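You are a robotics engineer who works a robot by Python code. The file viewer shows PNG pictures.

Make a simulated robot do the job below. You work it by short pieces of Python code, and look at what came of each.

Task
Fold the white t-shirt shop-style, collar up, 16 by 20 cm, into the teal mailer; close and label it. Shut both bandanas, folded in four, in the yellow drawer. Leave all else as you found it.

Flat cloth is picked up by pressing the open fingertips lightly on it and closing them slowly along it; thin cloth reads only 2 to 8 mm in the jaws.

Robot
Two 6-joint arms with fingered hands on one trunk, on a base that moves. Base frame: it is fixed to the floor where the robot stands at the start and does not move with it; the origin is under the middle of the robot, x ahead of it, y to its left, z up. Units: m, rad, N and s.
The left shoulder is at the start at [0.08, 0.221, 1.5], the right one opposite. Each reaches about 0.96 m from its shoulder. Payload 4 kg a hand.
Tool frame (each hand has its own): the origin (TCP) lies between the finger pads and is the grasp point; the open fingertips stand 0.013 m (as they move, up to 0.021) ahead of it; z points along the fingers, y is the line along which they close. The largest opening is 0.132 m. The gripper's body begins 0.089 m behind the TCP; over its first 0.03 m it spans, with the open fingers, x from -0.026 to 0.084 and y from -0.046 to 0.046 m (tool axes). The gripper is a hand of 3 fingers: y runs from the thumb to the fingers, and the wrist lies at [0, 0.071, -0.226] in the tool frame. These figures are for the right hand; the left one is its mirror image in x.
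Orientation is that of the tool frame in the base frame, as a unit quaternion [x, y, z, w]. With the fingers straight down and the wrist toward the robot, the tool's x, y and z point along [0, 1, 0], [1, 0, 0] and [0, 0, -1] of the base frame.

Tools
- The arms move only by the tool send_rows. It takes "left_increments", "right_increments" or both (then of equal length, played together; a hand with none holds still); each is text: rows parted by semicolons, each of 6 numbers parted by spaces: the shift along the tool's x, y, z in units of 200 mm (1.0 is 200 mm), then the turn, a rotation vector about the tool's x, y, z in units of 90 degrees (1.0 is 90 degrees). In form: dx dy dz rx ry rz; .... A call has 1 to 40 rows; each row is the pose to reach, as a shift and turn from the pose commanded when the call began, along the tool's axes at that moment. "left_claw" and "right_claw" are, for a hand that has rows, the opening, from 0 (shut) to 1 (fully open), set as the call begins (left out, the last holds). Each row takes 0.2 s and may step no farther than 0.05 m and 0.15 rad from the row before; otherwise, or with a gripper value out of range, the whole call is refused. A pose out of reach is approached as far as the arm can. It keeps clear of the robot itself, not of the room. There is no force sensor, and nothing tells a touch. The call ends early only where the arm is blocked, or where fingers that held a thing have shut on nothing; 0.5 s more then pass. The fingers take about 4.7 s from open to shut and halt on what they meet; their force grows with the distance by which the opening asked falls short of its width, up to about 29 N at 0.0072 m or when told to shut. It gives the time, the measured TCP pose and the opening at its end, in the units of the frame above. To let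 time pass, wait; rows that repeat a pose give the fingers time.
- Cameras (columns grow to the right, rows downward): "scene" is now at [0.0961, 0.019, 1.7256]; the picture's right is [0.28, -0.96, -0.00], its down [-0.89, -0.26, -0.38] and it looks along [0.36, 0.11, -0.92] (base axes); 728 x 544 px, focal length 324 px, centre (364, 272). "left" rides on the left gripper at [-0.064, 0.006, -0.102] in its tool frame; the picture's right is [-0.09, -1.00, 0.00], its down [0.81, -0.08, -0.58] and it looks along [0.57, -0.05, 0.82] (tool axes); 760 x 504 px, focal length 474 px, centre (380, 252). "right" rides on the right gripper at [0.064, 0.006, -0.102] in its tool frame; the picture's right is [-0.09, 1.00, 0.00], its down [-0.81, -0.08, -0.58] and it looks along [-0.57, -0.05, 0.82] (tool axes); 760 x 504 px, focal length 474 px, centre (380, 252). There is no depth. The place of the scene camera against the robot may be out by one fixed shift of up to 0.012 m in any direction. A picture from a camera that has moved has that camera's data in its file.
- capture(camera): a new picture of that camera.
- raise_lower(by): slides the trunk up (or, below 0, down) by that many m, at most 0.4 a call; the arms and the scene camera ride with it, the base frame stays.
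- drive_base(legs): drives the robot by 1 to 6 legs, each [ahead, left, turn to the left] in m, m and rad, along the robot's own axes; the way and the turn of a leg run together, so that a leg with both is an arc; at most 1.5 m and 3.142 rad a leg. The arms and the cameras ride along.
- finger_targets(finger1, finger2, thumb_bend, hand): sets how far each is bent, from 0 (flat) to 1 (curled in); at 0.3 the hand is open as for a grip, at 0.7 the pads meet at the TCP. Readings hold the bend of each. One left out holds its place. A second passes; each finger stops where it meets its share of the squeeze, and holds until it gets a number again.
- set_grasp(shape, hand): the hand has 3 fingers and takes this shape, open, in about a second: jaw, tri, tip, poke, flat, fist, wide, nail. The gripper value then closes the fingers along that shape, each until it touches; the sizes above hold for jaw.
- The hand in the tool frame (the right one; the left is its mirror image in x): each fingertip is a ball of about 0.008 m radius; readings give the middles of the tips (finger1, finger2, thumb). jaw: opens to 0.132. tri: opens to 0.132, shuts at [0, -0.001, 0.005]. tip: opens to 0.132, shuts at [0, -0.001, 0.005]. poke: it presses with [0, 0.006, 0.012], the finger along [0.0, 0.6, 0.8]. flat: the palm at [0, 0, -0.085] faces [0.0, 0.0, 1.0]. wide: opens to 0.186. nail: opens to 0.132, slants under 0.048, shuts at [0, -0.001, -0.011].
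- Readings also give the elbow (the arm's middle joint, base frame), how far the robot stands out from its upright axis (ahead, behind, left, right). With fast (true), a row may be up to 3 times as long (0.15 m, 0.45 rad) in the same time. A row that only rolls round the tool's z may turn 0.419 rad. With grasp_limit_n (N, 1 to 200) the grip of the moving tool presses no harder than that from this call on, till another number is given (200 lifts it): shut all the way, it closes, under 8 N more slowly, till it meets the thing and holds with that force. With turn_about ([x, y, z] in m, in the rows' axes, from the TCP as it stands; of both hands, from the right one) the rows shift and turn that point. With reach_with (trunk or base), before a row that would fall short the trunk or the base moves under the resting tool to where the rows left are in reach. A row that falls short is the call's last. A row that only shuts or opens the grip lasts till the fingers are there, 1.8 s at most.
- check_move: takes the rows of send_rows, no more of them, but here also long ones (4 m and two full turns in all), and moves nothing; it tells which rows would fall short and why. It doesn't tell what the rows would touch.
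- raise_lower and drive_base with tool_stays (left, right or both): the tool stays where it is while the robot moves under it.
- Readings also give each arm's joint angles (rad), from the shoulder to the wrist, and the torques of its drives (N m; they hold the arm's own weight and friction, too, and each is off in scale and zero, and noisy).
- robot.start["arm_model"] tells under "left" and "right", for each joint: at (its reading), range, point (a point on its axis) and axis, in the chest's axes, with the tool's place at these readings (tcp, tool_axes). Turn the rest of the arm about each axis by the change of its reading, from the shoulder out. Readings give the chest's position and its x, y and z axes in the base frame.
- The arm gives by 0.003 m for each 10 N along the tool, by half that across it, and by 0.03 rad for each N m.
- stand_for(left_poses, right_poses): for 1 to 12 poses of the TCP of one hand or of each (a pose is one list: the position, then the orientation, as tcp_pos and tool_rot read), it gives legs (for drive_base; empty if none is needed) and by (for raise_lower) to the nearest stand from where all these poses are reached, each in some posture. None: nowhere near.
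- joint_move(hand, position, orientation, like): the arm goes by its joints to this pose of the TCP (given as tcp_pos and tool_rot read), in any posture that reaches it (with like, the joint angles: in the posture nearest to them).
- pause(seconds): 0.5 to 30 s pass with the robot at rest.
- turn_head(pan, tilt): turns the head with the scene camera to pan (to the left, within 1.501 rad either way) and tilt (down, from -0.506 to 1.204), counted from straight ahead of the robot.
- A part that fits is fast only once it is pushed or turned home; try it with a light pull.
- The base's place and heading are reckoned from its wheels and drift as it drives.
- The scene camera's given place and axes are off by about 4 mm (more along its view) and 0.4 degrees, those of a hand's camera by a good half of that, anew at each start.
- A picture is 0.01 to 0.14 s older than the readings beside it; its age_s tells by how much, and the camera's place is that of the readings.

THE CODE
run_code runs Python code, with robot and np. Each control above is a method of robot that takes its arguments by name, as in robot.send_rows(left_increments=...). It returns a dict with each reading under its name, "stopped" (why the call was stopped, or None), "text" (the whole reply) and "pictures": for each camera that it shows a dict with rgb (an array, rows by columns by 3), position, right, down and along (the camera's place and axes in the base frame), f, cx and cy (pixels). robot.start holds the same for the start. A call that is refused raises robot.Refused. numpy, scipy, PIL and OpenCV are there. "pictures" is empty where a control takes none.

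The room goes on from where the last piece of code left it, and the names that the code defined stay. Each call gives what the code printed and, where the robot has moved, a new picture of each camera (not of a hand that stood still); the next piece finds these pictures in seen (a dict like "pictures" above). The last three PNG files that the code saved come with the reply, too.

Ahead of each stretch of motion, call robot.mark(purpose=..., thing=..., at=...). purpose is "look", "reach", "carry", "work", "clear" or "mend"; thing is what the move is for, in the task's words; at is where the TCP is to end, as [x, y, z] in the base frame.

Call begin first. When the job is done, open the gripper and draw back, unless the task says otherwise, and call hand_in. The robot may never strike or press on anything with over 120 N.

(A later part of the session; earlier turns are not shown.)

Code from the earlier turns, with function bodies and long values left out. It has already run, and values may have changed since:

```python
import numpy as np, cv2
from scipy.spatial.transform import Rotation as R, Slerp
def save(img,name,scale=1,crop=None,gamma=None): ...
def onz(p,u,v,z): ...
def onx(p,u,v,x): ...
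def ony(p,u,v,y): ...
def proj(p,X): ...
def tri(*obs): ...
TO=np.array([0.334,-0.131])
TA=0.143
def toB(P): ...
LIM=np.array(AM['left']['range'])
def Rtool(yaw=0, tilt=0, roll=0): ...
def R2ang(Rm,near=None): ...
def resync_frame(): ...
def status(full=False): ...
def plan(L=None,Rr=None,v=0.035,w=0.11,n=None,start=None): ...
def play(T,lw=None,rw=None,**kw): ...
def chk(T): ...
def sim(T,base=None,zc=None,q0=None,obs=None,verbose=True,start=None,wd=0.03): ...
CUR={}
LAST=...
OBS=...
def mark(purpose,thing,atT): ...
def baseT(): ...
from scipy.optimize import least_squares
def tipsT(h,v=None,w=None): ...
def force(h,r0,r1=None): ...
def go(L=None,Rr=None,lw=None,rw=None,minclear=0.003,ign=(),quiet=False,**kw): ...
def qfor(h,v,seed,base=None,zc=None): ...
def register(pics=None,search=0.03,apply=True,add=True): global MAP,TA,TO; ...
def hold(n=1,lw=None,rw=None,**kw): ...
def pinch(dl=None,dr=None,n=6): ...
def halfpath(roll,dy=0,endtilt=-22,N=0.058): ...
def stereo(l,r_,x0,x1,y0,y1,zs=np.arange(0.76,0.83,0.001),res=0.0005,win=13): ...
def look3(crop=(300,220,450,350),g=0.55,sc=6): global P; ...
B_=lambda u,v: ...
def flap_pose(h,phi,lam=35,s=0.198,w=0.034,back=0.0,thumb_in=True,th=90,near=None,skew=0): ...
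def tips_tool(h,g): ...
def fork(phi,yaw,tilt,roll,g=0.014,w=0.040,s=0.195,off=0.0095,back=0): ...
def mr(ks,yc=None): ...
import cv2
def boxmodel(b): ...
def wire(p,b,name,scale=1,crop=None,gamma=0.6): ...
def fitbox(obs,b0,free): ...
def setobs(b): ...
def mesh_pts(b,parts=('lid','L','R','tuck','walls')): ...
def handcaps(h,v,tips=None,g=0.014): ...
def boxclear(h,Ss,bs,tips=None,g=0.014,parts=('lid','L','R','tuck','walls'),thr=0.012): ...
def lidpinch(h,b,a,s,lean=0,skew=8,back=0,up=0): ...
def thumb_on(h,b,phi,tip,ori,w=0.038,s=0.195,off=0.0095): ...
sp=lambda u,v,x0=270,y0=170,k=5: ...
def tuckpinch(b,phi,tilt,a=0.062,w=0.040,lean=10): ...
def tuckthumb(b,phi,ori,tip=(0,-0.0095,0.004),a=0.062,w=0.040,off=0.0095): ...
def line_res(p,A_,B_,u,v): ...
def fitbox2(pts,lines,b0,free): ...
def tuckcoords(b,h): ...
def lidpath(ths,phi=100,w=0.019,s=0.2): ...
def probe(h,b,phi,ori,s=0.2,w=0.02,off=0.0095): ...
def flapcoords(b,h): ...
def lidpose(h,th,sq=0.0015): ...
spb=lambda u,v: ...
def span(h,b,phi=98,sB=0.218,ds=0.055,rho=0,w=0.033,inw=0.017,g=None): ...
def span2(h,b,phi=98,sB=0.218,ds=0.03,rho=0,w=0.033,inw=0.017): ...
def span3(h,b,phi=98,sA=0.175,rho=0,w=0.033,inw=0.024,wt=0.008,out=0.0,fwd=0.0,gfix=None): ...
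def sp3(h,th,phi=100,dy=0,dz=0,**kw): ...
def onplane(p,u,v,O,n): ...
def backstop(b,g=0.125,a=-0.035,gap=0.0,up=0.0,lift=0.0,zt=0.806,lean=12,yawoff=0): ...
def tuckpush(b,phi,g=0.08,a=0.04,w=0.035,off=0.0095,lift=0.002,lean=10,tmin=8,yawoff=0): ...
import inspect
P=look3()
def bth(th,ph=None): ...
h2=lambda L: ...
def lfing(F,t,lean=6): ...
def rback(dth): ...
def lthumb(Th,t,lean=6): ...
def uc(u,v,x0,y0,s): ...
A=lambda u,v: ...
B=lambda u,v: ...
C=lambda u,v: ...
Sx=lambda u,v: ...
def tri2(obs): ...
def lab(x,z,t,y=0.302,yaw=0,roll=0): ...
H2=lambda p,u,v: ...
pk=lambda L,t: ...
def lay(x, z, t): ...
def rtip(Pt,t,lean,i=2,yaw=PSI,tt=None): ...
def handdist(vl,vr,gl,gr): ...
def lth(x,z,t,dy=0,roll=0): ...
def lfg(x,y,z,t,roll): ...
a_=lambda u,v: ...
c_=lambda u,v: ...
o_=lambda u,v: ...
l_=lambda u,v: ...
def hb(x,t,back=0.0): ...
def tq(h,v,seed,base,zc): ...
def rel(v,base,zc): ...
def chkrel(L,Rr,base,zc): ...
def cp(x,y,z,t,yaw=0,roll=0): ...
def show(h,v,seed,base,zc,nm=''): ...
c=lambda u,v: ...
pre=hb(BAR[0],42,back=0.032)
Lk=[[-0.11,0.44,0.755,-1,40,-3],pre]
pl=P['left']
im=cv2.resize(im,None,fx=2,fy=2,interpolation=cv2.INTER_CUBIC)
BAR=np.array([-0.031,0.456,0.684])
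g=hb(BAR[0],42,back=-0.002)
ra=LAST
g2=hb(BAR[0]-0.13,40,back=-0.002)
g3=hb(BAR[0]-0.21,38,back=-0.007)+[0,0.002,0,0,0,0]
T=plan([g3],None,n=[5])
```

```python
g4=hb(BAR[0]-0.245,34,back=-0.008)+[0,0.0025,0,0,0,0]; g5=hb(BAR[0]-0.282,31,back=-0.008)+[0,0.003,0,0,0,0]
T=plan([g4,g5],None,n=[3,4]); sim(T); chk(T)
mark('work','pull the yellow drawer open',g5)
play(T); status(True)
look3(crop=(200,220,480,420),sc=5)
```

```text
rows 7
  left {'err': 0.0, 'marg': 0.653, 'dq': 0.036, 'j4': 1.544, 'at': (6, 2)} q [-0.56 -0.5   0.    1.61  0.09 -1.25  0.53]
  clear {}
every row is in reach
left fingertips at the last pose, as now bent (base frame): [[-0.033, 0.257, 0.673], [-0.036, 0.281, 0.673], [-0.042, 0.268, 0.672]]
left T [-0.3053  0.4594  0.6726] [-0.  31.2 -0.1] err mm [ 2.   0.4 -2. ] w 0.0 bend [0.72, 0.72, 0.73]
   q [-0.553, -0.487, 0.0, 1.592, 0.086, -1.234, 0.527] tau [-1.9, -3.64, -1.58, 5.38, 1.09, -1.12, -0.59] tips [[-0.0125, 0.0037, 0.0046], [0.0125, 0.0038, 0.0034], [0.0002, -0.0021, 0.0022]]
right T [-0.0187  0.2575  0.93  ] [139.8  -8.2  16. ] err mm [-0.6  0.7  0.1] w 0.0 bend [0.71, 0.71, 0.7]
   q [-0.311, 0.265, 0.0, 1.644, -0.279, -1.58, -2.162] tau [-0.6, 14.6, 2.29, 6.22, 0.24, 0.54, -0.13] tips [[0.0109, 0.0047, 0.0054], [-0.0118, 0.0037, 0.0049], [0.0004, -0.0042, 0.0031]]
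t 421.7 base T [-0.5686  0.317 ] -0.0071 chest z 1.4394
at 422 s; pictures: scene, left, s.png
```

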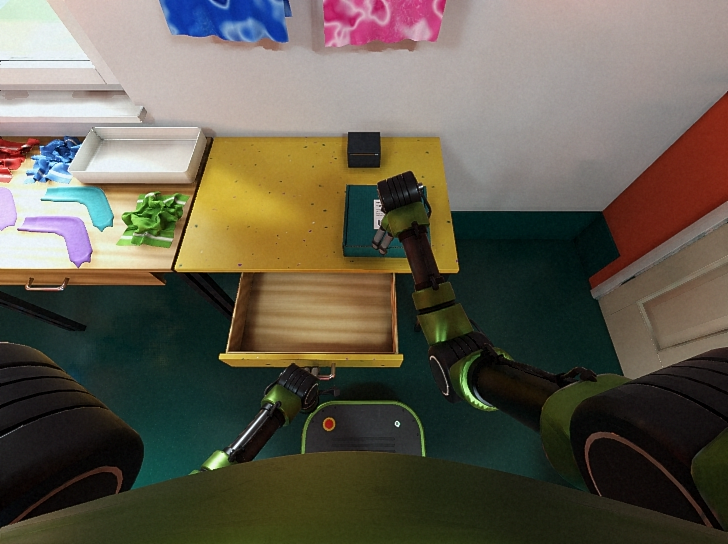

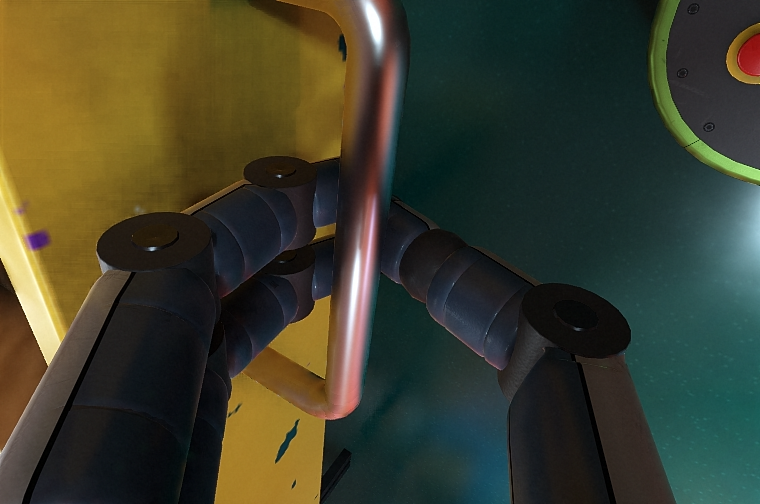

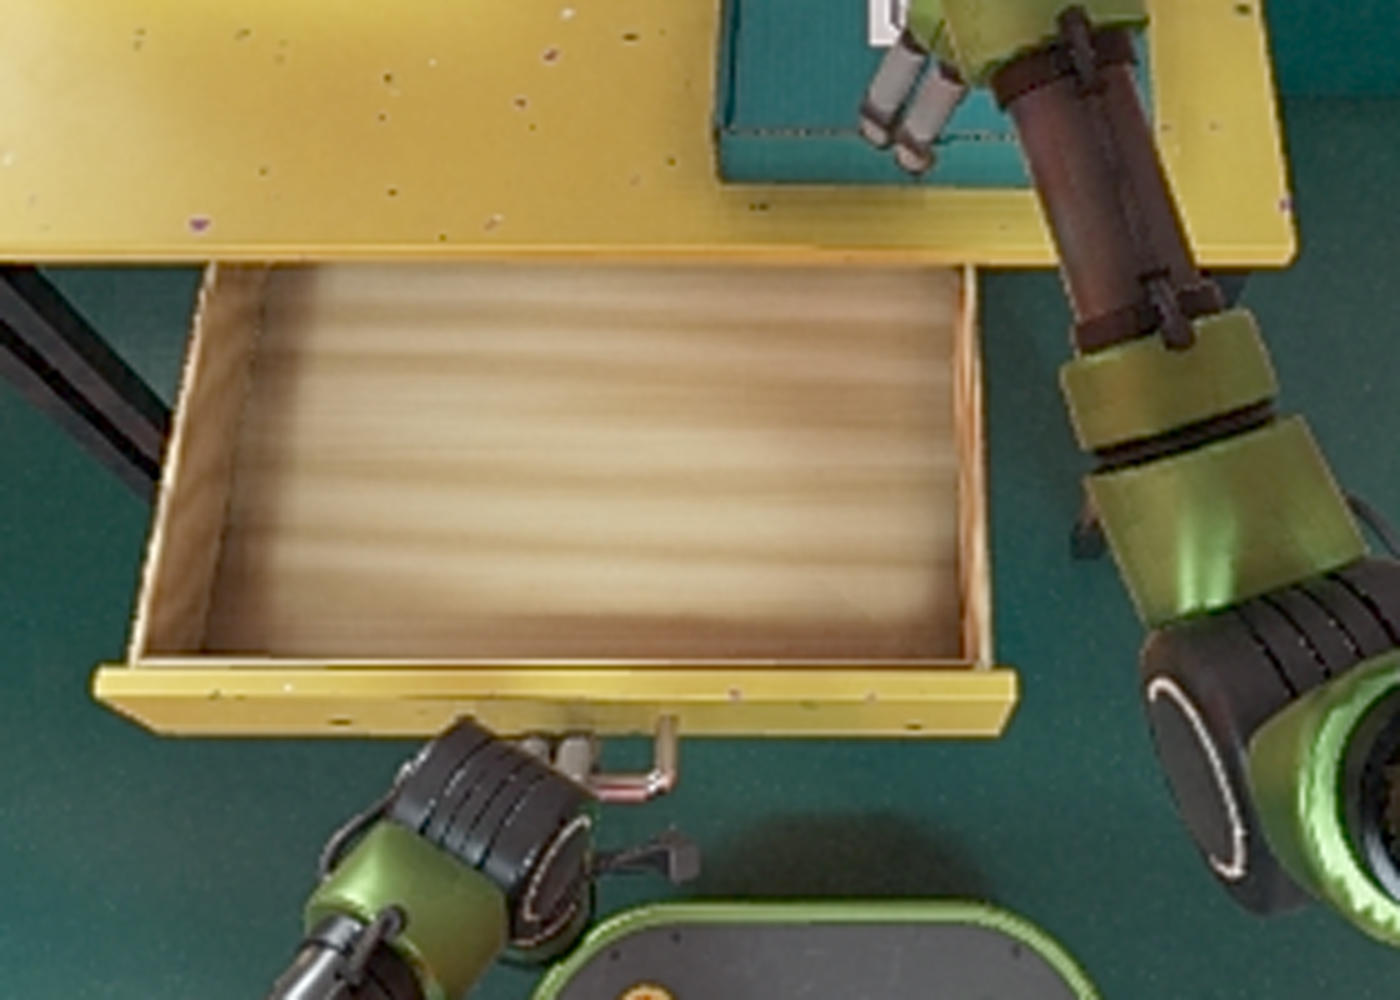

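```python
S=P['scene']; c=lambda u,v:(S,*uc(u,v,200,220,5))
for z in (0.735,0.725,0.715):
    print(z,[onz(*c(*uv),z).round(4) for uv in [(96,690),(1017,697),(108,668),(144,657),(977,662),(217,266),(964,268)]])
for y in (0.685,0.688,0.691):
    print(y,ony(*c(203,652),y).round(4),ony(*c(266,268),y).round(4))
print(onx(*c(158,735),-0.277).round(4),onx(*c(1003,737),-0.277).round(4),onx(*c(96,690),-0.277).round(4))
save(P['right']['rgb'],'r.png',scale=2,gamma=0.6)
```

```text
0.735 [array([-0.2602,  0.7234,  0.735 ]), array([-0.2712,  0.2002,  0.735 ]), array([-0.2478,  0.7189,  0.735 ]), array([-0.2418,  0.6994,  0.735 ]), array([-0.2511,  0.2218,  0.735 ]), array([0.0096, 0.6966, 0.735 ]), array([0.0017, 0.2157, 0.735 ])]
0.725 [array([-0.258 ,  0.7277,  0.725 ]), array([-0.2691,  0.199 ,  0.725 ]), array([-0.2455,  0.7232,  0.725 ]), array([-0.2394,  0.7035,  0.725 ]), array([-0.2488,  0.2208,  0.725 ]), array([0.0147, 0.7007, 0.725 ]), array([0.0068, 0.2146, 0.725 ])]
0.715 [array([-0.2557,  0.7321,  0.715 ]), array([-0.267 ,  0.1978,  0.715 ]), array([-0.2431,  0.7275,  0.715 ]), array([-0.2369,  0.7076,  0.715 ]), array([-0.2465,  0.2198,  0.715 ]), array([0.0198, 0.7048, 0.715 ]), array([0.0118, 0.2136, 0.715 ])]
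0.685 [-0.227   0.685   0.6846] [0.035  0.685  0.6814]
0.688 [-0.2251  0.688   0.6767] [0.0391 0.688  0.6734]
0.691 [-0.2231  0.691   0.6687] [0.0432 0.691  0.6654]
[-0.277   0.7015  0.6903] [-0.277   0.1998  0.6481] [-0.277   0.6903  0.8105]
at 422 s; pictures: r.png
```

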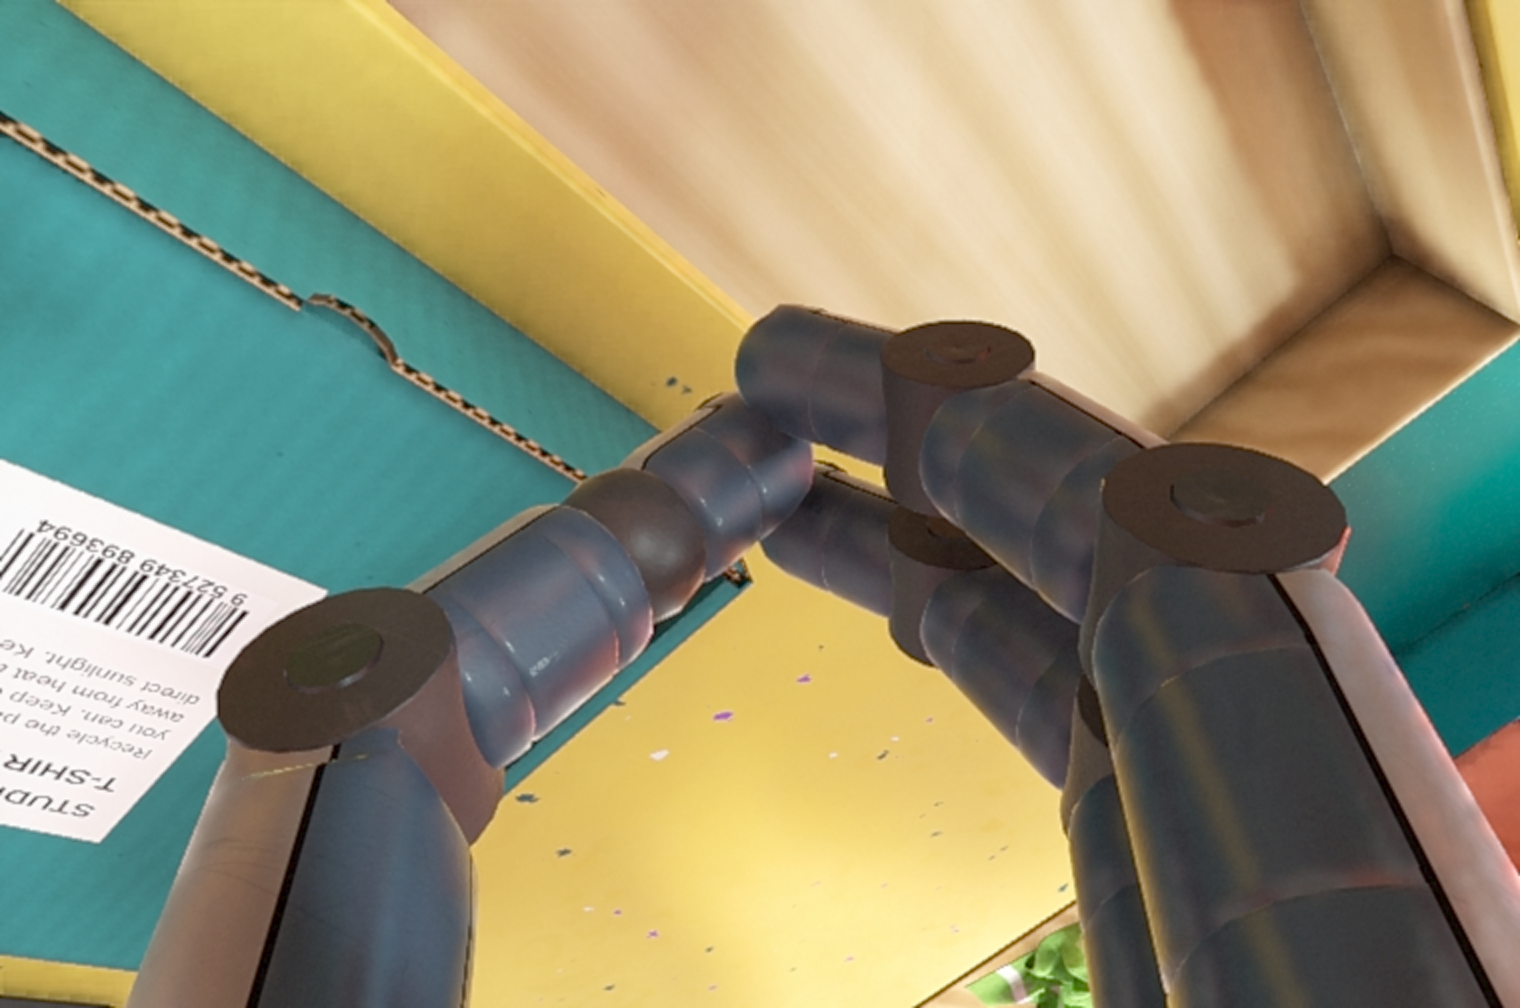

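```python
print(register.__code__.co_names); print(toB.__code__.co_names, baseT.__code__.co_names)
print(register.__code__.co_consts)
for n in register.__code__.co_names:
    v=globals().get(n)
    if v is not None and not callable(v) and n not in('np',): print(n,type(v),getattr(v,'shape',''), v if np.size(v)<10 else '')
```

```text
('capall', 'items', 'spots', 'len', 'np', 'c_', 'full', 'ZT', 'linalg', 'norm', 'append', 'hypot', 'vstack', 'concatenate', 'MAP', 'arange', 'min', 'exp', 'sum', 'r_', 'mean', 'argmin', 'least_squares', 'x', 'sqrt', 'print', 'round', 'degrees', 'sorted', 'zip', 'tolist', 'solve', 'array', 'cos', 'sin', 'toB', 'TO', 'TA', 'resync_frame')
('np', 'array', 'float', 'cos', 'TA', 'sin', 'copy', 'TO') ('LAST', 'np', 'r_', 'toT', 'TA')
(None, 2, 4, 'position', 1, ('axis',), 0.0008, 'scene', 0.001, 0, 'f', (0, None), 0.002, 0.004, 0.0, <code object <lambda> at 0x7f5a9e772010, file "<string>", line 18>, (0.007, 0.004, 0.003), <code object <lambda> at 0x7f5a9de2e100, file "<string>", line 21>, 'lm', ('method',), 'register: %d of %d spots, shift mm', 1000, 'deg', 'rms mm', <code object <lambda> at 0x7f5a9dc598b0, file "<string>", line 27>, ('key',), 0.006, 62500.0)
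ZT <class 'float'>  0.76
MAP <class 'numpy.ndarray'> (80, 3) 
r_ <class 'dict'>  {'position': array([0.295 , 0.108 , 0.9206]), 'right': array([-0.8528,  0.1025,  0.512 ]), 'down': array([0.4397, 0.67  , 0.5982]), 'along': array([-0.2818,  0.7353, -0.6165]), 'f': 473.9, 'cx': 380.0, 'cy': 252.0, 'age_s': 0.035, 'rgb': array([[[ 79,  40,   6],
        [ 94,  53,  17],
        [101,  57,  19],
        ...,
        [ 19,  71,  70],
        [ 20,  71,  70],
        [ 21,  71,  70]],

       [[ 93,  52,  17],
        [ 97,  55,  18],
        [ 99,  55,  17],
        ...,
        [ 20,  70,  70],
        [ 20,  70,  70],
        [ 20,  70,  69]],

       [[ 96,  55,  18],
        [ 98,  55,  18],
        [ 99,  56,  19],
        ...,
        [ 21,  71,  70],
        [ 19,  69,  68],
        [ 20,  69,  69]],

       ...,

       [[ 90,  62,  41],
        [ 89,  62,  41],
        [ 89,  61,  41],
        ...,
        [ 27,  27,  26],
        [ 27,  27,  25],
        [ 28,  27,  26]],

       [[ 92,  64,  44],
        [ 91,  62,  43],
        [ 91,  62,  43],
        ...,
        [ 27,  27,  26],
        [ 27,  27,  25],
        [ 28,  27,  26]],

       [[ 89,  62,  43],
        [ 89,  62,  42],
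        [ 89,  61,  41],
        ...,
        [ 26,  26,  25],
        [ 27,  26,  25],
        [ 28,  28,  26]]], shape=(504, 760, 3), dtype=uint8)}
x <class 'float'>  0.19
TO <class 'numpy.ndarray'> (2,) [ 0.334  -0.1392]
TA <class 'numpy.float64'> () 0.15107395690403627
at 422 s; pictures: none, as the robot has not moved
```

```python
def applyreg(meas,true):
    global TO,TA
    m=np.array(meas)[:,:2]; t=np.array(true)[:,:2]
    def f(x):
        c,s=np.cos(x[2]),np.sin(x[2]); return ((m@np.array([[c,s],[-s,c]])+x[:2])-t).ravel()
    x=least_squares(f,np.zeros(3)).x; print('corr',x.round(4),'deg',np.degrees(x[2]).round(2),'res mm',(f(x)*1000).round(1))
    # t = Rx m + d  ->  m = Rx^T (t-d);  B = R(TA) m + TO
    TA2=TA-x[2]; c,s=np.cos(TA2),np.sin(TA2); TO=TO-np.array([[c,-s],[s,c]])@x[:2]; TA=TA2
    resync_frame()
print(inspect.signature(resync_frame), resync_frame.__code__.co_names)
b0=baseT().copy(); c0={h:CUR[h].copy() for h in CUR}
applyreg([(0.5383,0.2428),(0.5399,0.359),(0.0264,0.7018),(0.0033,0.0078),(0.5928,-0.0004),(0.606,0.8954)],[(0.5403,0.2434),(0.5415,0.3607),(0.0222,0.699),(0,0),(0.6,0),(0.6,0.905)])
print(b0,baseT()); print(c0,CUR); status()
print(register(search=0.008,apply=False,add=False))
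```

```text
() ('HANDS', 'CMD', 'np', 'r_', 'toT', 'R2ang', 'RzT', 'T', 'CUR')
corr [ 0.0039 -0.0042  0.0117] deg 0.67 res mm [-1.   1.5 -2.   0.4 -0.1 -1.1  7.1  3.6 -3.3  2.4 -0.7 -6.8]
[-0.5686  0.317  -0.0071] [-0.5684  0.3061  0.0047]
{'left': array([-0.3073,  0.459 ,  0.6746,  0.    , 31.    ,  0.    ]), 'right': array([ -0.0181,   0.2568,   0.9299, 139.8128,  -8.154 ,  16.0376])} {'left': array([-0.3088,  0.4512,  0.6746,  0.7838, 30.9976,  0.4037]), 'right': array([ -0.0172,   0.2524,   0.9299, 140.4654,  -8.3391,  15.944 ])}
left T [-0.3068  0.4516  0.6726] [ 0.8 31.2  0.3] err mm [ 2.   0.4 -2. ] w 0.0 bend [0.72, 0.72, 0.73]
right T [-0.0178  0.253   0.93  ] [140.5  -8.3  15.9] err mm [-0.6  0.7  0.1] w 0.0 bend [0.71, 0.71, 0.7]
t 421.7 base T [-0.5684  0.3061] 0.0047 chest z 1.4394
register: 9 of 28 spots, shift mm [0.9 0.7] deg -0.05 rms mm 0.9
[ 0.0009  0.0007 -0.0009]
at 422 s; pictures: none, as the robot has not moved
```

```python
look3(crop=(200,220,480,420),sc=5)
S=P['scene']; c=lambda u,v:(S,*uc(u,v,200,220,5)); pr=P['right']
def ray(p,u,v):
    d=p['along']+p['right']*(u-p['cx'])/p['f']+p['down']*(v-p['cy'])/p['f']; return d/np.linalg.norm(d)
def lineX(o1,o2,o3):  # plane through camera of o1,o2 cut by the ray o3
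    n=np.cross(ray(*o1),ray(*o2)); d=ray(*o3); return o3[0]['position']+d*((o1[0]['position']-o3[0]['position'])@n)/(d@n)
print('floor',lineX(c(203,652),c(266,268),H2(pr,1393,255)).round(4),lineX(c(203,652),c(266,268),H2(pr,1185,430)).round(4))
print('rim',lineX(c(144,657),c(217,266),H2(pr,1519,322)).round(4),lineX(c(144,657),c(217,266),H2(pr,1325,470)).round(4))
for z in (0.64,0.65,0.66): print(z,onz(*H2(pr,1393,255),z).round(4),onz(*c(203,652),z).round(4),onz(*c(958,655),z).round(4))
for z in (0.72,0.73): print(z,onz(*H2(pr,1515,322),z).round(4),[onz(*c(*uv),z).round(4) for uv in [(144,657),(977,662),(96,690),(1017,697)]])
```

```text
floor [-0.2444  0.6948  0.6403] [-0.0981  0.6946  0.6435]
rim [-0.2474  0.6988  0.7195] [-0.1325  0.6988  0.7196]
Traceback (most recent call last):
  File "code229", line 9, in <module>
    for z in (0.64,0.65,0.66): print(z,onz(*H2(pr,1393,255),z).round(4),onz(*c(203,652),z).round(4),onz(*c(958,655),z).round(4))
                                       ~~~^^^^^^^^^^^^^^^^^^^^
  File "code2", line 16, in onz
    o,d=ray(p,u,v); return o+d*(z-o[2])/d[2]
    ^^^
ValueError: too many values to unpack (expected 2)
at 422 s; pictures: s.png
```

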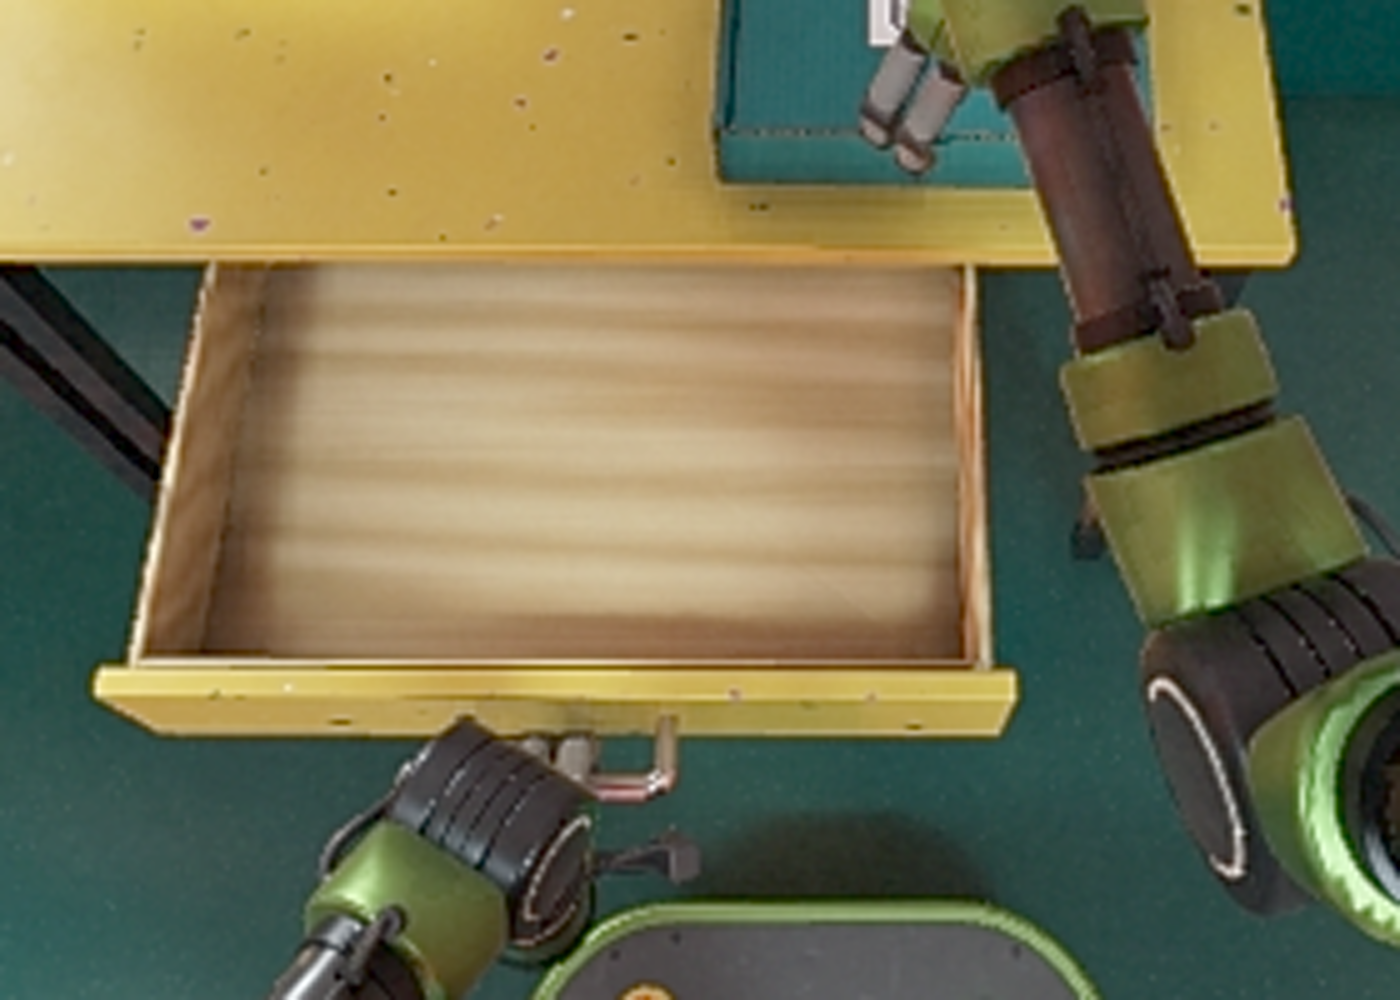

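```python
def raydir(p,u,v):
    d=p['along']+p['right']*(u-p['cx'])/p['f']+p['down']*(v-p['cy'])/p['f']; return d/np.linalg.norm(d)
def ray(p,u,v): return np.array(p['position'],float),raydir(p,u,v)
def lineX(o1,o2,o3):
    n=np.cross(raydir(*o1),raydir(*o2)); d=raydir(*o3); return o3[0]['position']+d*((o1[0]['position']-o3[0]['position'])@n)/(d@n)
for z in (0.64,0.646): print(z,onz(*H2(pr,1393,255),z).round(4),onz(*c(203,652),z).round(4),onz(*c(958,655),z).round(4))
for z in (0.72,0.733): print(z,onz(*H2(pr,1515,322),z).round(4),[onz(*c(*uv),z).round(4) for uv in [(144,657),(977,662),(96,690),(1017,697)]])
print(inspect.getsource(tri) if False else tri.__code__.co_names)
```

```text
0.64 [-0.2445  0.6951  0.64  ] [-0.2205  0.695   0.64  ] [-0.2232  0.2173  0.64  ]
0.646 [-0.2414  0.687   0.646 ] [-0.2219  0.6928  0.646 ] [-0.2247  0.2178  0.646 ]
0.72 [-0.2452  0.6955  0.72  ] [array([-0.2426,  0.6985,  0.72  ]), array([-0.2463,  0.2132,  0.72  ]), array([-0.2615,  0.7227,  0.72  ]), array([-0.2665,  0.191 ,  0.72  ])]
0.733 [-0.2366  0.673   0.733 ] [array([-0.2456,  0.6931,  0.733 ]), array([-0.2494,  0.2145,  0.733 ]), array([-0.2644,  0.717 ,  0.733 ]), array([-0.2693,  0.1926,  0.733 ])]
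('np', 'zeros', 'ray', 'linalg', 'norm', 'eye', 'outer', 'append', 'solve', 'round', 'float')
at 422 s; pictures: none, as the robot has not moved
```

```python
OBS['table']=((0,0,0.725),(0.6,0.91,0.76))
OBS['dfront']=((-0.272,0.19,0.63),(-0.245,0.72,0.735)); OBS['handle']=((-0.316,0.385,0.675),(-0.27,0.52,0.692))
OBS['dleft']=((-0.25,0.696,0.63),(0,0.708,0.72)); OBS['dright']=((-0.25,0.203,0.63),(0,0.214,0.72)); OBS['dfloor']=((-0.25,0.2,0.6),(0,0.7,0.641))
OBS['rail']=((0.485,0.02,1.33),(0.62,0.88,1.35))
def RX(a): return R.from_euler('x',a,degrees=True).as_matrix()
def RY(a): return R.from_euler('y',a,degrees=True).as_matrix()
def RZ(a): return R.from_euler('z',a,degrees=True).as_matrix()
def ridge(h,x,y,z,lx=0,ly=0,dyaw=0):
    """closing along y; lx>0: wrist toward +x; ly>0: wrist toward +y"""
    yw=90 if h=='left' else -90
    Rm=RZ(dyaw)@RX(-ly)@RY(lx)@Rtool(yw,0,0)
    return np.r_[np.array([x,y,z])-Rm@[0,0,0.005],R2ang(Rm,[yw,0,0])]
def seq(yc,near,yd,x0=0.025):
    hs=0.13; K={}
    far='right' if near=='left' else 'left'
    for h,sg in(('left',1),('right',-1)):
        y=yc+sg*hs
        K[h]=[cp(0.2,y,1.21,100),cp(x0+0.01,y,1.075,95),cp(x0+0.1,y,0.977,82),cp(x0+0.16,y,0.914,68),cp(x0+0.06,y,0.847,56),cp(x0+0.022,y,0.787,50),cp(x0-0.02,y,0.80,50)]
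        xp=x0+(0.022 if h==near else 0.138); lx=-5 if h==near else 3
        K[h]+=[[xp-0.02,yc+sg*0.1,0.85,sg*50,25,-sg*10],ridge(h,xp,yc,0.80,lx),ridge(h,xp,yc,0.768,lx),ridge(h,xp,yc,0.94,lx)]
        xd=-0.21+(0 if h==near else 0.116)
        K[h]+=[ridge(h,xd,yd-0.135,0.86,lx,5),ridge(h,xd,yd-0.135,0.785,lx,10),ridge(h,xd,yd,0.665,lx,35)]
    return K
sd={'left':np.array([-0.26,0.47,0,2.0,-0.2,-1.3,0.1]),'right':np.array([0.26,0.47,0,2.0,0.2,-1.3,-0.1])}
def tryseq(base,zc,near,yc,yd,verbose=False):
    K=seq(yc,near,yd); base=np.array(base,float)
    st={h:np.array(K[h][0],float) for h in K}; q0={h:qfor(h,st[h],sd[h],base,zc) for h in K}
    T=plan(K['left'][1:],K['right'][1:],start=st)
    print(base,zc,near); q,res,m=sim(T,base=base,zc=zc,q0=q0,start=st,wd=0.02); return T,K
for base,zc in (([-0.47,0.55,0],1.39),([-0.45,0.55,0],1.44)):
    for near in ('left','right'):
        try: T,K=tryseq(base,zc,near,0.56,0.395)
        except Exception as e: print('fail',e)
```

```text
[-0.47  0.55  0.  ] 1.39 left
rows 69
  left {'err': 0.0, 'marg': 0.13, 'dq': 0.412, 'j4': 1.263, 'at': (5, 4)} q [-0.87 -0.2   0.    1.26  1.83 -0.64  0.99]
  right {'err': 0.051, 'marg': 0.0, 'dq': 0.174, 'j4': 0.658, 'at': (54, 6)} q [-0.43 -0.07  0.    1.4   0.1  -1.34  2.01]
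  clear {'arms': (-0.04, 58, 'neck', 'fore'), 'table': (0.004, 68, 'right', 'cam'), 'box': (0.049, 64, 'right', 'cam'), 'dfront': (-0.001, 68, 'left', 'palm'), 'handle': (0.043, 67, 'left', 'f'), 'dleft': (0.051, 20, 'left', 'th'), 'dright': (0.045, 63, 'right', 'f'), 'dfloor': (0.002, 68, 'left', 'f')}
[-0.47  0.55  0.  ] 1.39 right
rows 69
  left {'err': 0.0, 'marg': 0.13, 'dq': 0.233, 'j4': 0.712, 'at': (5, 4)} q [-0.55  0.12  0.    0.92  1.59 -1.01  1.15]
  right {'err': 0.046, 'marg': 0.0, 'dq': 0.309, 'j4': 1.431, 'at': (56, 6)} q [-0.73 -0.39  0.    1.68  0.03 -1.18  2.24]
  clear {'arms': (0.003, 58, 'palm', 'cam'), 'table': (0.004, 67, 'left', 'cam'), 'box': (0.049, 64, 'left', 'cam'), 'dfront': (-0.001, 68, 'right', 'palm'), 'handle': (0.046, 67, 'right', 'th'), 'dleft': (0.051, 20, 'left', 'th'), 'dright': (0.045, 63, 'right', 'f'), 'dfloor': (0.002, 68, 'left', 'f')}
[-0.45  0.55  0.  ] 1.44 left
rows 69
  left {'err': 0.0, 'marg': 0.21, 'dq': 0.569, 'j4': 1.001, 'at': (4, 4)} q [-0.93 -0.12  0.    1.    2.13 -0.66  0.67]
  right {'err': 0.009, 'marg': 0.0, 'dq': 0.246, 'j4': 0.435, 'at': (57, 6)} q [-0.46 -0.06  0.    1.23  0.11 -1.18  2.02]
  clear {'arms': (-0.027, 58, 'neck', 'fore'), 'table': (0.004, 68, 'right', 'cam'), 'box': (0.049, 64, 'right', 'cam'), 'dfront': (-0.001, 68, 'left', 'palm'), 'handle': (0.043, 67, 'left', 'f'), 'dleft': (0.051, 20, 'left', 'th'), 'dright': (0.045, 63, 'right', 'f'), 'dfloor': (0.002, 68, 'left', 'f')}
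[-0.45  0.55  0.  ] 1.44 right
rows 69
  left {'err': 0.0, 'marg': 0.21, 'dq': 0.268, 'j4': 0.526, 'at': (4, 4)} q [-0.58  0.24  0.    0.55  1.77 -1.01  0.85]
  right {'err': 0.004, 'marg': 0.0, 'dq': 0.353, 'j4': 1.326, 'at': (58, 6)} q [-0.8  -0.36  0.    1.5   0.02 -1.03  2.31]
  clear {'arms': (0.015, 38, 'palm', 'cam'), 'table': (0.004, 67, 'left', 'cam'), 'box': (0.049, 64, 'left', 'cam'), 'dfront': (-0.001, 68, 'right', 'palm'), 'handle': (0.046, 67, 'right', 'th'), 'dleft': (0.051, 20, 'left', 'th'), 'dright': (0.045, 63, 'right', 'f'), 'dfloor': (0.002, 68, 'left', 'f')}
at 422 s; pictures: none, as the robot has not moved
```

```python
def marg(q): return np.min(np.minimum(q-LIM[:,0],LIM[:,1]-q)[[0,1,3,4,5,6]])
def tryq(h,v,seed,base,zc):
    try: return qfor(h,np.array(v,float),seed,np.array(base,float),zc)
    except Exception as e: return None
sR=np.array([0.2,0.0,0,1.6,-0.6,-1.5,-2.0]); sL=sR*[-1,1,1,1,-1,1,-1]
base=[-0.45,0.55,0]
print(ridge('right',0.047,0.56,0.94,-5))
for x,y,z in ((0.047,0.56,0.77),(0.047,0.56,0.94),(-0.08,0.45,0.93),(-0.21,0.27,0.86),(-0.21,0.27,0.79),(-0.21,0.40,0.665)):
    for lx,ly in ((-5,0),(-20,0),(-20,15),(-20,-15),(-5,35)):
        q=tryq('right',ridge('right',x,y,z,lx,ly),sR,base,1.44); q2=tryq('left',ridge('left',x+0.116,y,z,lx+8,ly),sL,base,1.44)
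        print((x,y,z),lx,ly,None if q is None else q.round(2),None if q2 is None else q2.round(2))
```

```text
[  0.0466   0.56     0.945  -90.       5.      -0.    ]
(0.047, 0.56, 0.77) -5 0 None [-0.25  0.65  0.    0.54  0.76 -1.17  1.54]
(0.047, 0.56, 0.77) -20 0 None [-0.28  0.39  0.    0.97  0.71 -1.07  1.51]
(0.047, 0.56, 0.77) -20 15 None [-0.17  0.38  0.    0.91  1.04 -1.11  1.28]
(0.047, 0.56, 0.77) -20 -15 None [-0.39  0.45  0.    0.91  0.4  -1.06  1.72]
(0.047, 0.56, 0.77) -5 35 None None
(0.047, 0.56, 0.94) -5 0 None [-0.25  0.52  0.    1.27  0.69 -1.62  1.94]
(0.047, 0.56, 0.94) -20 0 None [-0.28  0.35  0.    1.52  0.62 -1.48  1.85]
(0.047, 0.56, 0.94) -20 15 None [-0.17  0.31  0.    1.51  0.9  -1.42  1.74]
(0.047, 0.56, 0.94) -20 -15 None [-0.39  0.41  0.    1.46  0.34 -1.54  1.91]
(0.047, 0.56, 0.94) -5 35 None [-0.04  0.46  0.    1.13  1.31 -1.58  1.64]
(-0.08, 0.45, 0.93) -5 0 None [-0.54  0.3   0.    1.58  0.61 -1.53  2.22]
(-0.08, 0.45, 0.93) -20 0 None [-0.61  0.17  0.    1.75  0.46 -1.36  2.14]
(-0.08, 0.45, 0.93) -20 15 None [-0.5   0.08  0.    1.79  0.75 -1.22  2.  ]
(-0.08, 0.45, 0.93) -20 -15 None [-0.72  0.27  0.    1.64  0.22 -1.5   2.22]
(-0.08, 0.45, 0.93) -5 35 None [-0.3   0.15  0.    1.55  1.27 -1.35  1.81]
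(-0.21, 0.27, 0.86) -5 0 None [-0.98  0.37  0.    1.27  0.46 -1.1   2.48]
(-0.21, 0.27, 0.86) -20 0 None [-1.09  0.28  0.    1.39  0.2  -0.98  2.53]
(-0.21, 0.27, 0.86) -20 15 None [-1.03  0.15  0.    1.5   0.44 -0.75  2.37]
(-0.21, 0.27, 0.86) -20 -15 None [-1.14  0.45  0.    1.18  0.04 -1.16  2.6 ]
(-0.21, 0.27, 0.86) -5 35 None [-0.83  0.12  0.    1.38  1.27 -0.8   1.78]
(-0.21, 0.27, 0.79) -5 0 None [-0.98  0.41  0.    1.02  0.52 -0.9   2.36]
(-0.21, 0.27, 0.79) -20 0 None [-1.09  0.31  0.    1.15  0.23 -0.77  2.47]
(-0.21, 0.27, 0.79) -20 15 None [-1.03  0.18  0.    1.26  0.57 -0.56  2.2 ]
(-0.21, 0.27, 0.79) -20 -15 None [-1.14  0.49  0.    0.9   0.05 -0.92  2.59]
(-0.21, 0.27, 0.79) -5 35 None [-0.83  0.18  0.    1.08  1.51 -0.76  1.45]
(-0.21, 0.4, 0.665) -5 0 None [-0.81  0.24  0.    0.87  0.77 -0.75  1.92]
(-0.21, 0.4, 0.665) -20 0 None [-0.93  0.11  0.    1.02  0.55 -0.52  2.02]
(-0.21, 0.4, 0.665) -20 15 None [-0.82  0.04  0.    1.03  1.25 -0.48  1.35]
(-0.21, 0.4, 0.665) -20 -15 None [-1.01  0.26  0.    0.86  0.15 -0.66  2.38]
(-0.21, 0.4, 0.665) -5 35 None [-0.56  0.22  0.    0.57  1.75 -1.02  0.86]
at 422 s; pictures: none, as the robot has not moved
```

```python
sR=sL.copy(); sd['right']=sd['left'].copy()
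for x,y,z in ((0.047,0.56,0.77),(0.047,0.56,0.94),(-0.08,0.45,0.93),(-0.21,0.27,0.86),(-0.21,0.27,0.79),(-0.21,0.40,0.665)):
    for lx,ly in ((-5,0),(-20,0),(-20,15),(-20,-15),(-5,35)):
        q=tryq('right',ridge('right',x,y,z,lx,ly),sR,base,1.44)
        print((x,y,z),lx,ly,None if q is None else q.round(2))
```

```text
(0.047, 0.56, 0.77) -5 0 [-0.39  0.14  0.    1.33  0.66 -1.18  1.76]
(0.047, 0.56, 0.77) -20 0 [-0.45 -0.    0.    1.46  0.62 -0.94  1.65]
(0.047, 0.56, 0.77) -20 15 [-0.58  0.07  0.    1.41  0.26 -1.01  1.9 ]
(0.047, 0.56, 0.77) -20 -15 [-0.31 -0.04  0.    1.42  1.01 -0.95  1.36]
(0.047, 0.56, 0.77) -5 35 [-0.66  0.37  0.    1.01  0.03 -1.27  2.17]
(0.047, 0.56, 0.94) -5 0 [-0.39  0.16  0.    1.81  0.61 -1.59  2.06]
(0.047, 0.56, 0.94) -20 0 [-0.45  0.01  0.    1.95  0.5  -1.37  1.94]
(0.047, 0.56, 0.94) -20 15 [-0.58  0.09  0.    1.88  0.22 -1.49  2.02]
(0.047, 0.56, 0.94) -20 -15 [-0.31 -0.06  0.    1.94  0.81 -1.26  1.8 ]
(0.047, 0.56, 0.94) -5 35 [-0.66  0.35  0.    1.54  0.03 -1.78  2.18]
(-0.08, 0.45, 0.93) -5 0 [-0.19 -0.25  0.    2.22  0.67 -1.69  1.91]
(-0.08, 0.45, 0.93) -20 0 [-0.24 -0.43  0.    2.31  0.61 -1.4   1.73]
(-0.08, 0.45, 0.93) -20 15 [-0.48 -0.36  0.    2.29  0.27 -1.47  1.92]
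(-0.08, 0.45, 0.93) -20 -15 [ 0.01 -0.46  0.    2.25  0.96 -1.44  1.52]
(-0.08, 0.45, 0.93) -5 35 [-0.63 -0.1   0.    2.07  0.04 -1.87  2.16]
(-0.21, 0.27, 0.86) -5 0 None
(-0.21, 0.27, 0.86) -20 0 [ 1.02 -0.63  0.    2.21  0.66 -2.    0.58]
(-0.21, 0.27, 0.86) -20 15 [ 0.73 -0.77  0.    2.3   0.52 -1.63  0.68]
(-0.21, 0.27, 0.86) -20 -15 None
(-0.21, 0.27, 0.86) -5 35 [-0.11 -0.67  0.    2.26  0.08 -1.52  1.63]
(-0.21, 0.27, 0.79) -5 0 [ 0.75 -0.5   0.    1.98  0.57 -1.89  0.86]
(-0.21, 0.27, 0.79) -20 0 [ 1.02 -0.59  0.    1.99  0.62 -1.85  0.46]
(-0.21, 0.27, 0.79) -20 15 [ 0.73 -0.72  0.    2.07  0.52 -1.47  0.59]
(-0.21, 0.27, 0.79) -20 -15 None
(-0.21, 0.27, 0.79) -5 35 [-0.11 -0.64  0.    2.04  0.08 -1.33  1.61]
(-0.21, 0.4, 0.665) -5 0 [-0.01 -0.5   0.    1.58  0.79 -1.14  1.18]
(-0.21, 0.4, 0.665) -20 0 [-0.01 -0.6   0.    1.57  0.96 -0.89  0.85]
(-0.21, 0.4, 0.665) -20 15 [-0.65 -0.58  0.    1.61  0.37 -0.56  1.79]
(-0.21, 0.4, 0.665) -20 -15 [ 0.59 -0.52  0.    1.45  0.96 -1.44  0.49]
(-0.21, 0.4, 0.665) -5 35 [-0.81 -0.35  0.    1.49  0.02 -1.03  2.32]
at 422 s; pictures: none, as the robot has not moved
```

```python
s0=np.array([-0.14,0.9,0,0.8,-0.2,-0.5,0.2])
for bx,zc in ((-0.45,1.44),(-0.45,1.40),(-0.45,1.36),(-0.46,1.36)):
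    for t in (108,115,122):
        o=[tryq(h,cp(0.498,y,z,t),s0,[bx,0.26,0],zc) for h,y,z in (('left',0.386,1.175),('right',0.129,1.186))]
        print(bx,zc,t,[None if q is None else q.round(2).tolist() for q in o])
```

```text
-0.45 1.44 108 [[-0.15, 0.77, 0.0, 0.83, -0.32, -0.45, 0.35], [-0.14, 0.77, 0.0, 0.87, -0.29, -0.48, 0.31]]
-0.45 1.44 115 [[-0.15, 0.8, 0.0, 0.69, -0.65, -0.24, 0.67], [-0.14, 0.79, 0.0, 0.75, -0.54, -0.27, 0.56]]
-0.45 1.44 122 [[-0.15, 0.91, 0.0, 0.39, -2.27, -0.19, 2.3], [-0.14, 0.87, 0.0, 0.51, -1.87, -0.15, 1.89]]
-0.45 1.4 108 [[-0.15, 0.77, 0.0, 0.95, -0.26, -0.56, 0.28], [-0.14, 0.77, 0.0, 0.98, -0.24, -0.59, 0.26]]
-0.45 1.4 115 [[-0.15, 0.78, 0.0, 0.85, -0.42, -0.36, 0.44], [-0.14, 0.78, 0.0, 0.89, -0.37, -0.39, 0.39]]
-0.45 1.4 122 [[-0.15, 0.82, 0.0, 0.68, -1.06, -0.17, 1.08], [-0.14, 0.81, 0.0, 0.74, -0.85, -0.19, 0.86]]
-0.45 1.36 108 [[-0.15, 0.79, 0.0, 1.04, -0.23, -0.66, 0.24], [-0.14, 0.79, 0.0, 1.07, -0.21, -0.69, 0.22]]
-0.45 1.36 115 [[-0.15, 0.78, 0.0, 0.96, -0.32, -0.46, 0.33], [-0.14, 0.78, 0.0, 0.99, -0.3, -0.49, 0.3]]
-0.45 1.36 122 [[-0.15, 0.8, 0.0, 0.84, -0.6, -0.26, 0.6], [-0.14, 0.8, 0.0, 0.88, -0.52, -0.29, 0.52]]
-0.46 1.36 108 [[-0.15, 0.82, 0.0, 0.98, -0.23, -0.63, 0.24], [-0.14, 0.83, 0.0, 1.0, -0.22, -0.66, 0.23]]
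-0.46 1.36 115 [[-0.15, 0.82, 0.0, 0.89, -0.34, -0.43, 0.35], [-0.14, 0.82, 0.0, 0.92, -0.31, -0.46, 0.32]]
-0.46 1.36 122 [[-0.15, 0.85, 0.0, 0.75, -0.69, -0.23, 0.7], [-0.14, 0.85, 0.0, 0.79, -0.58, -0.25, 0.59]]
at 422 s; pictures: none, as the robot has not moved
```

```python
TG=113; zt=np.array([np.sin(np.radians(TG)),0,-np.cos(np.radians(TG))])
BP=np.array([-0.45,0.26,0.0]); b=baseT(); sh=np.r_[BP[:2]-b[:2],0]
preL=cp(*(np.array([0.494,0.386,1.163])-0.07*zt-sh),TG); preR=cp(*(np.array([0.494,0.129,1.174])-0.07*zt-sh),TG)
cl=CUR['left'].copy()
T0=plan([cl+[-0.001,0,-0.001,0,1,0],cl+[-0.003,0,0.0,0,2,0],cl+[-0.024,0,0.036,0,1,0]],None,n=[2,2,2]); sim(T0,wd=0.026); chk(T0)
Lk=[[-0.315,0.45,0.80,0,32,0],[-0.17,0.45,0.91,0,55,0],[0.1,0.44,1.04,0,88,0],preL]
Rk=[[0.0,0.23,0.96,118,8,18],[0.07,0.2,1.0,75,42,18],[0.19,0.18,1.07,30,80,8],preR]
st={'left':T0['left'][-1],'right':CUR['right']}
T1=plan(Lk,Rk,start=st,v=0.042,w=0.13)
TT={'left':np.vstack([T0['left'],T1['left']]),'right':np.vstack([np.tile(CUR['right'],(6,1)),T1['right']])}
print(len(TT['left'])); sim(TT,wd=0.05); chk(TT)
```

```text
rows 6
  left {'err': 0.0, 'marg': 0.553, 'dq': 0.084, 'j4': 1.611, 'at': (5, 2)} q [-0.68 -0.6   0.    1.78  0.1  -1.29  0.66]
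  clear {'dfront': (0.005, 0, 'left', 'f'), 'handle': (-0.012, 0, 'left', 'f'), 'dfloor': (0.044, 0, 'left', 'f')}
every row is in reach
left fingertips at the last pose, as now bent (base frame): [[-0.056, 0.254, 0.709], [-0.06, 0.278, 0.709], [-0.064, 0.265, 0.708]]
33
rows 33
  left {'err': 0.0, 'marg': 0.347, 'dq': 0.137, 'j4': 1.079, 'at': (16, 4)} q [-0.17  0.53  0.    1.08 -0.44 -0.38  0.47]
  right {'err': 0.0, 'marg': 0.285, 'dq': 0.153, 'j4': 1.13, 'at': (14, 6)} q [-0.16  0.52  0.    1.13 -0.39 -0.41  0.41]
  clear {'dfront': (-0.005, 0, 'left', 'f'), 'handle': (-0.012, 0, 'left', 'f'), 'dfloor': (0.043, 0, 'left', 'f')}
every row is in reach
left fingertips at the last pose, as now bent (base frame): [[0.575, 0.324, 1.14], [0.572, 0.348, 1.14], [0.574, 0.336, 1.134]]
right fingertips at the last pose, as now bent (base frame): [[0.609, 0.092, 1.151], [0.613, 0.069, 1.151], [0.612, 0.081, 1.143]]
at 422 s; pictures: scene
```

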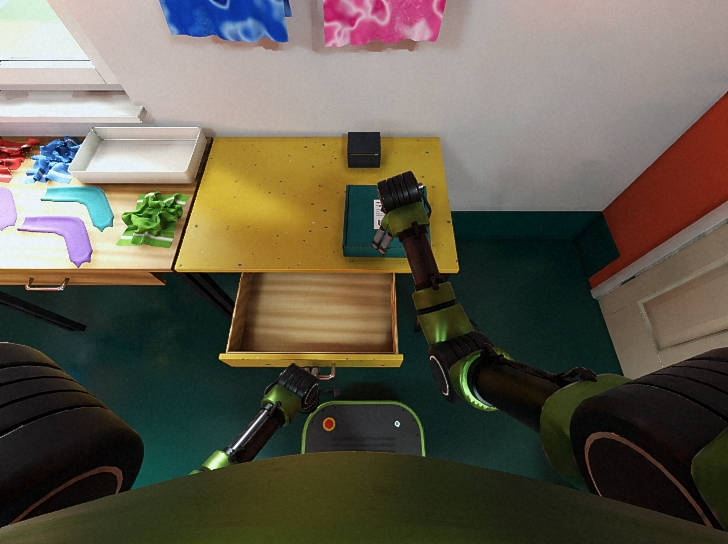

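```python
mark('clear','yellow drawer',T0['left'][-1])
play({'left':T0['left'][:4]},lw=0.026,grasp_limit_n=200); status()
assert LAST['left_gripper_width']>0.019
T2={h:TT[h][4:] for h in TT}
mark('reach','pink bandana',preL)
play(T2,lw=0.05,rw=0.05,grasp_limit_n=200); status(True)
look3(crop=(200,0,480,400),sc=3)
save(P['left']['rgb'],'l.png',scale=2,gamma=0.7); save(P['right']['rgb'],'r.png',scale=2,gamma=0.7)
```

```text
left T [-0.3124  0.4513  0.6742] [ 0.8 32.8  0.3] err mm [-0.6  0.1 -0.4] w 0.0257 bend [0.61, 0.61, 0.63]
right T [-0.0181  0.2527  0.9302] [140.5  -8.3  15.9] err mm [-0.9  0.3  0.3] w 0.0 bend [0.71, 0.71, 0.7]
t 423.0 base T [-0.5685  0.3061] 0.0047 chest z 1.4394
left T [0.3052 0.4327 1.1341] [179.4  66.9 179.5] err mm [-1.3  0.6  0.4] w 0.0499 bend [0.55, 0.55, 0.55]
   q [-0.175, 0.527, 0.0, 1.093, -0.463, -0.382, 0.483] tau [-0.41, 21.32, -1.18, 7.55, -0.23, 0.64, -0.47] tips [[-0.0118, 0.0331, 0.005], [0.0117, 0.033, 0.0052], [0.0, -0.0339, 0.0045]]
right T [0.306  0.1748 1.1448] [ 180.    66.9 -179.9] err mm [-0.5 -0.3  0.1] w 0.0497 bend [0.55, 0.55, 0.55]
   q [-0.154, 0.518, 0.0, 1.136, -0.394, -0.403, 0.414] tau [-1.14, 19.66, 2.52, 7.18, 0.16, 1.35, -0.06] tips [[0.0117, 0.0334, 0.0045], [-0.0118, 0.0336, 0.0057], [-0.0001, -0.0341, 0.0033]]
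t 429.5 base T [-0.5684  0.3061] 0.0047 chest z 1.4394
at 429 s; pictures: scene, right, left, s.png, l.png, r.png
```

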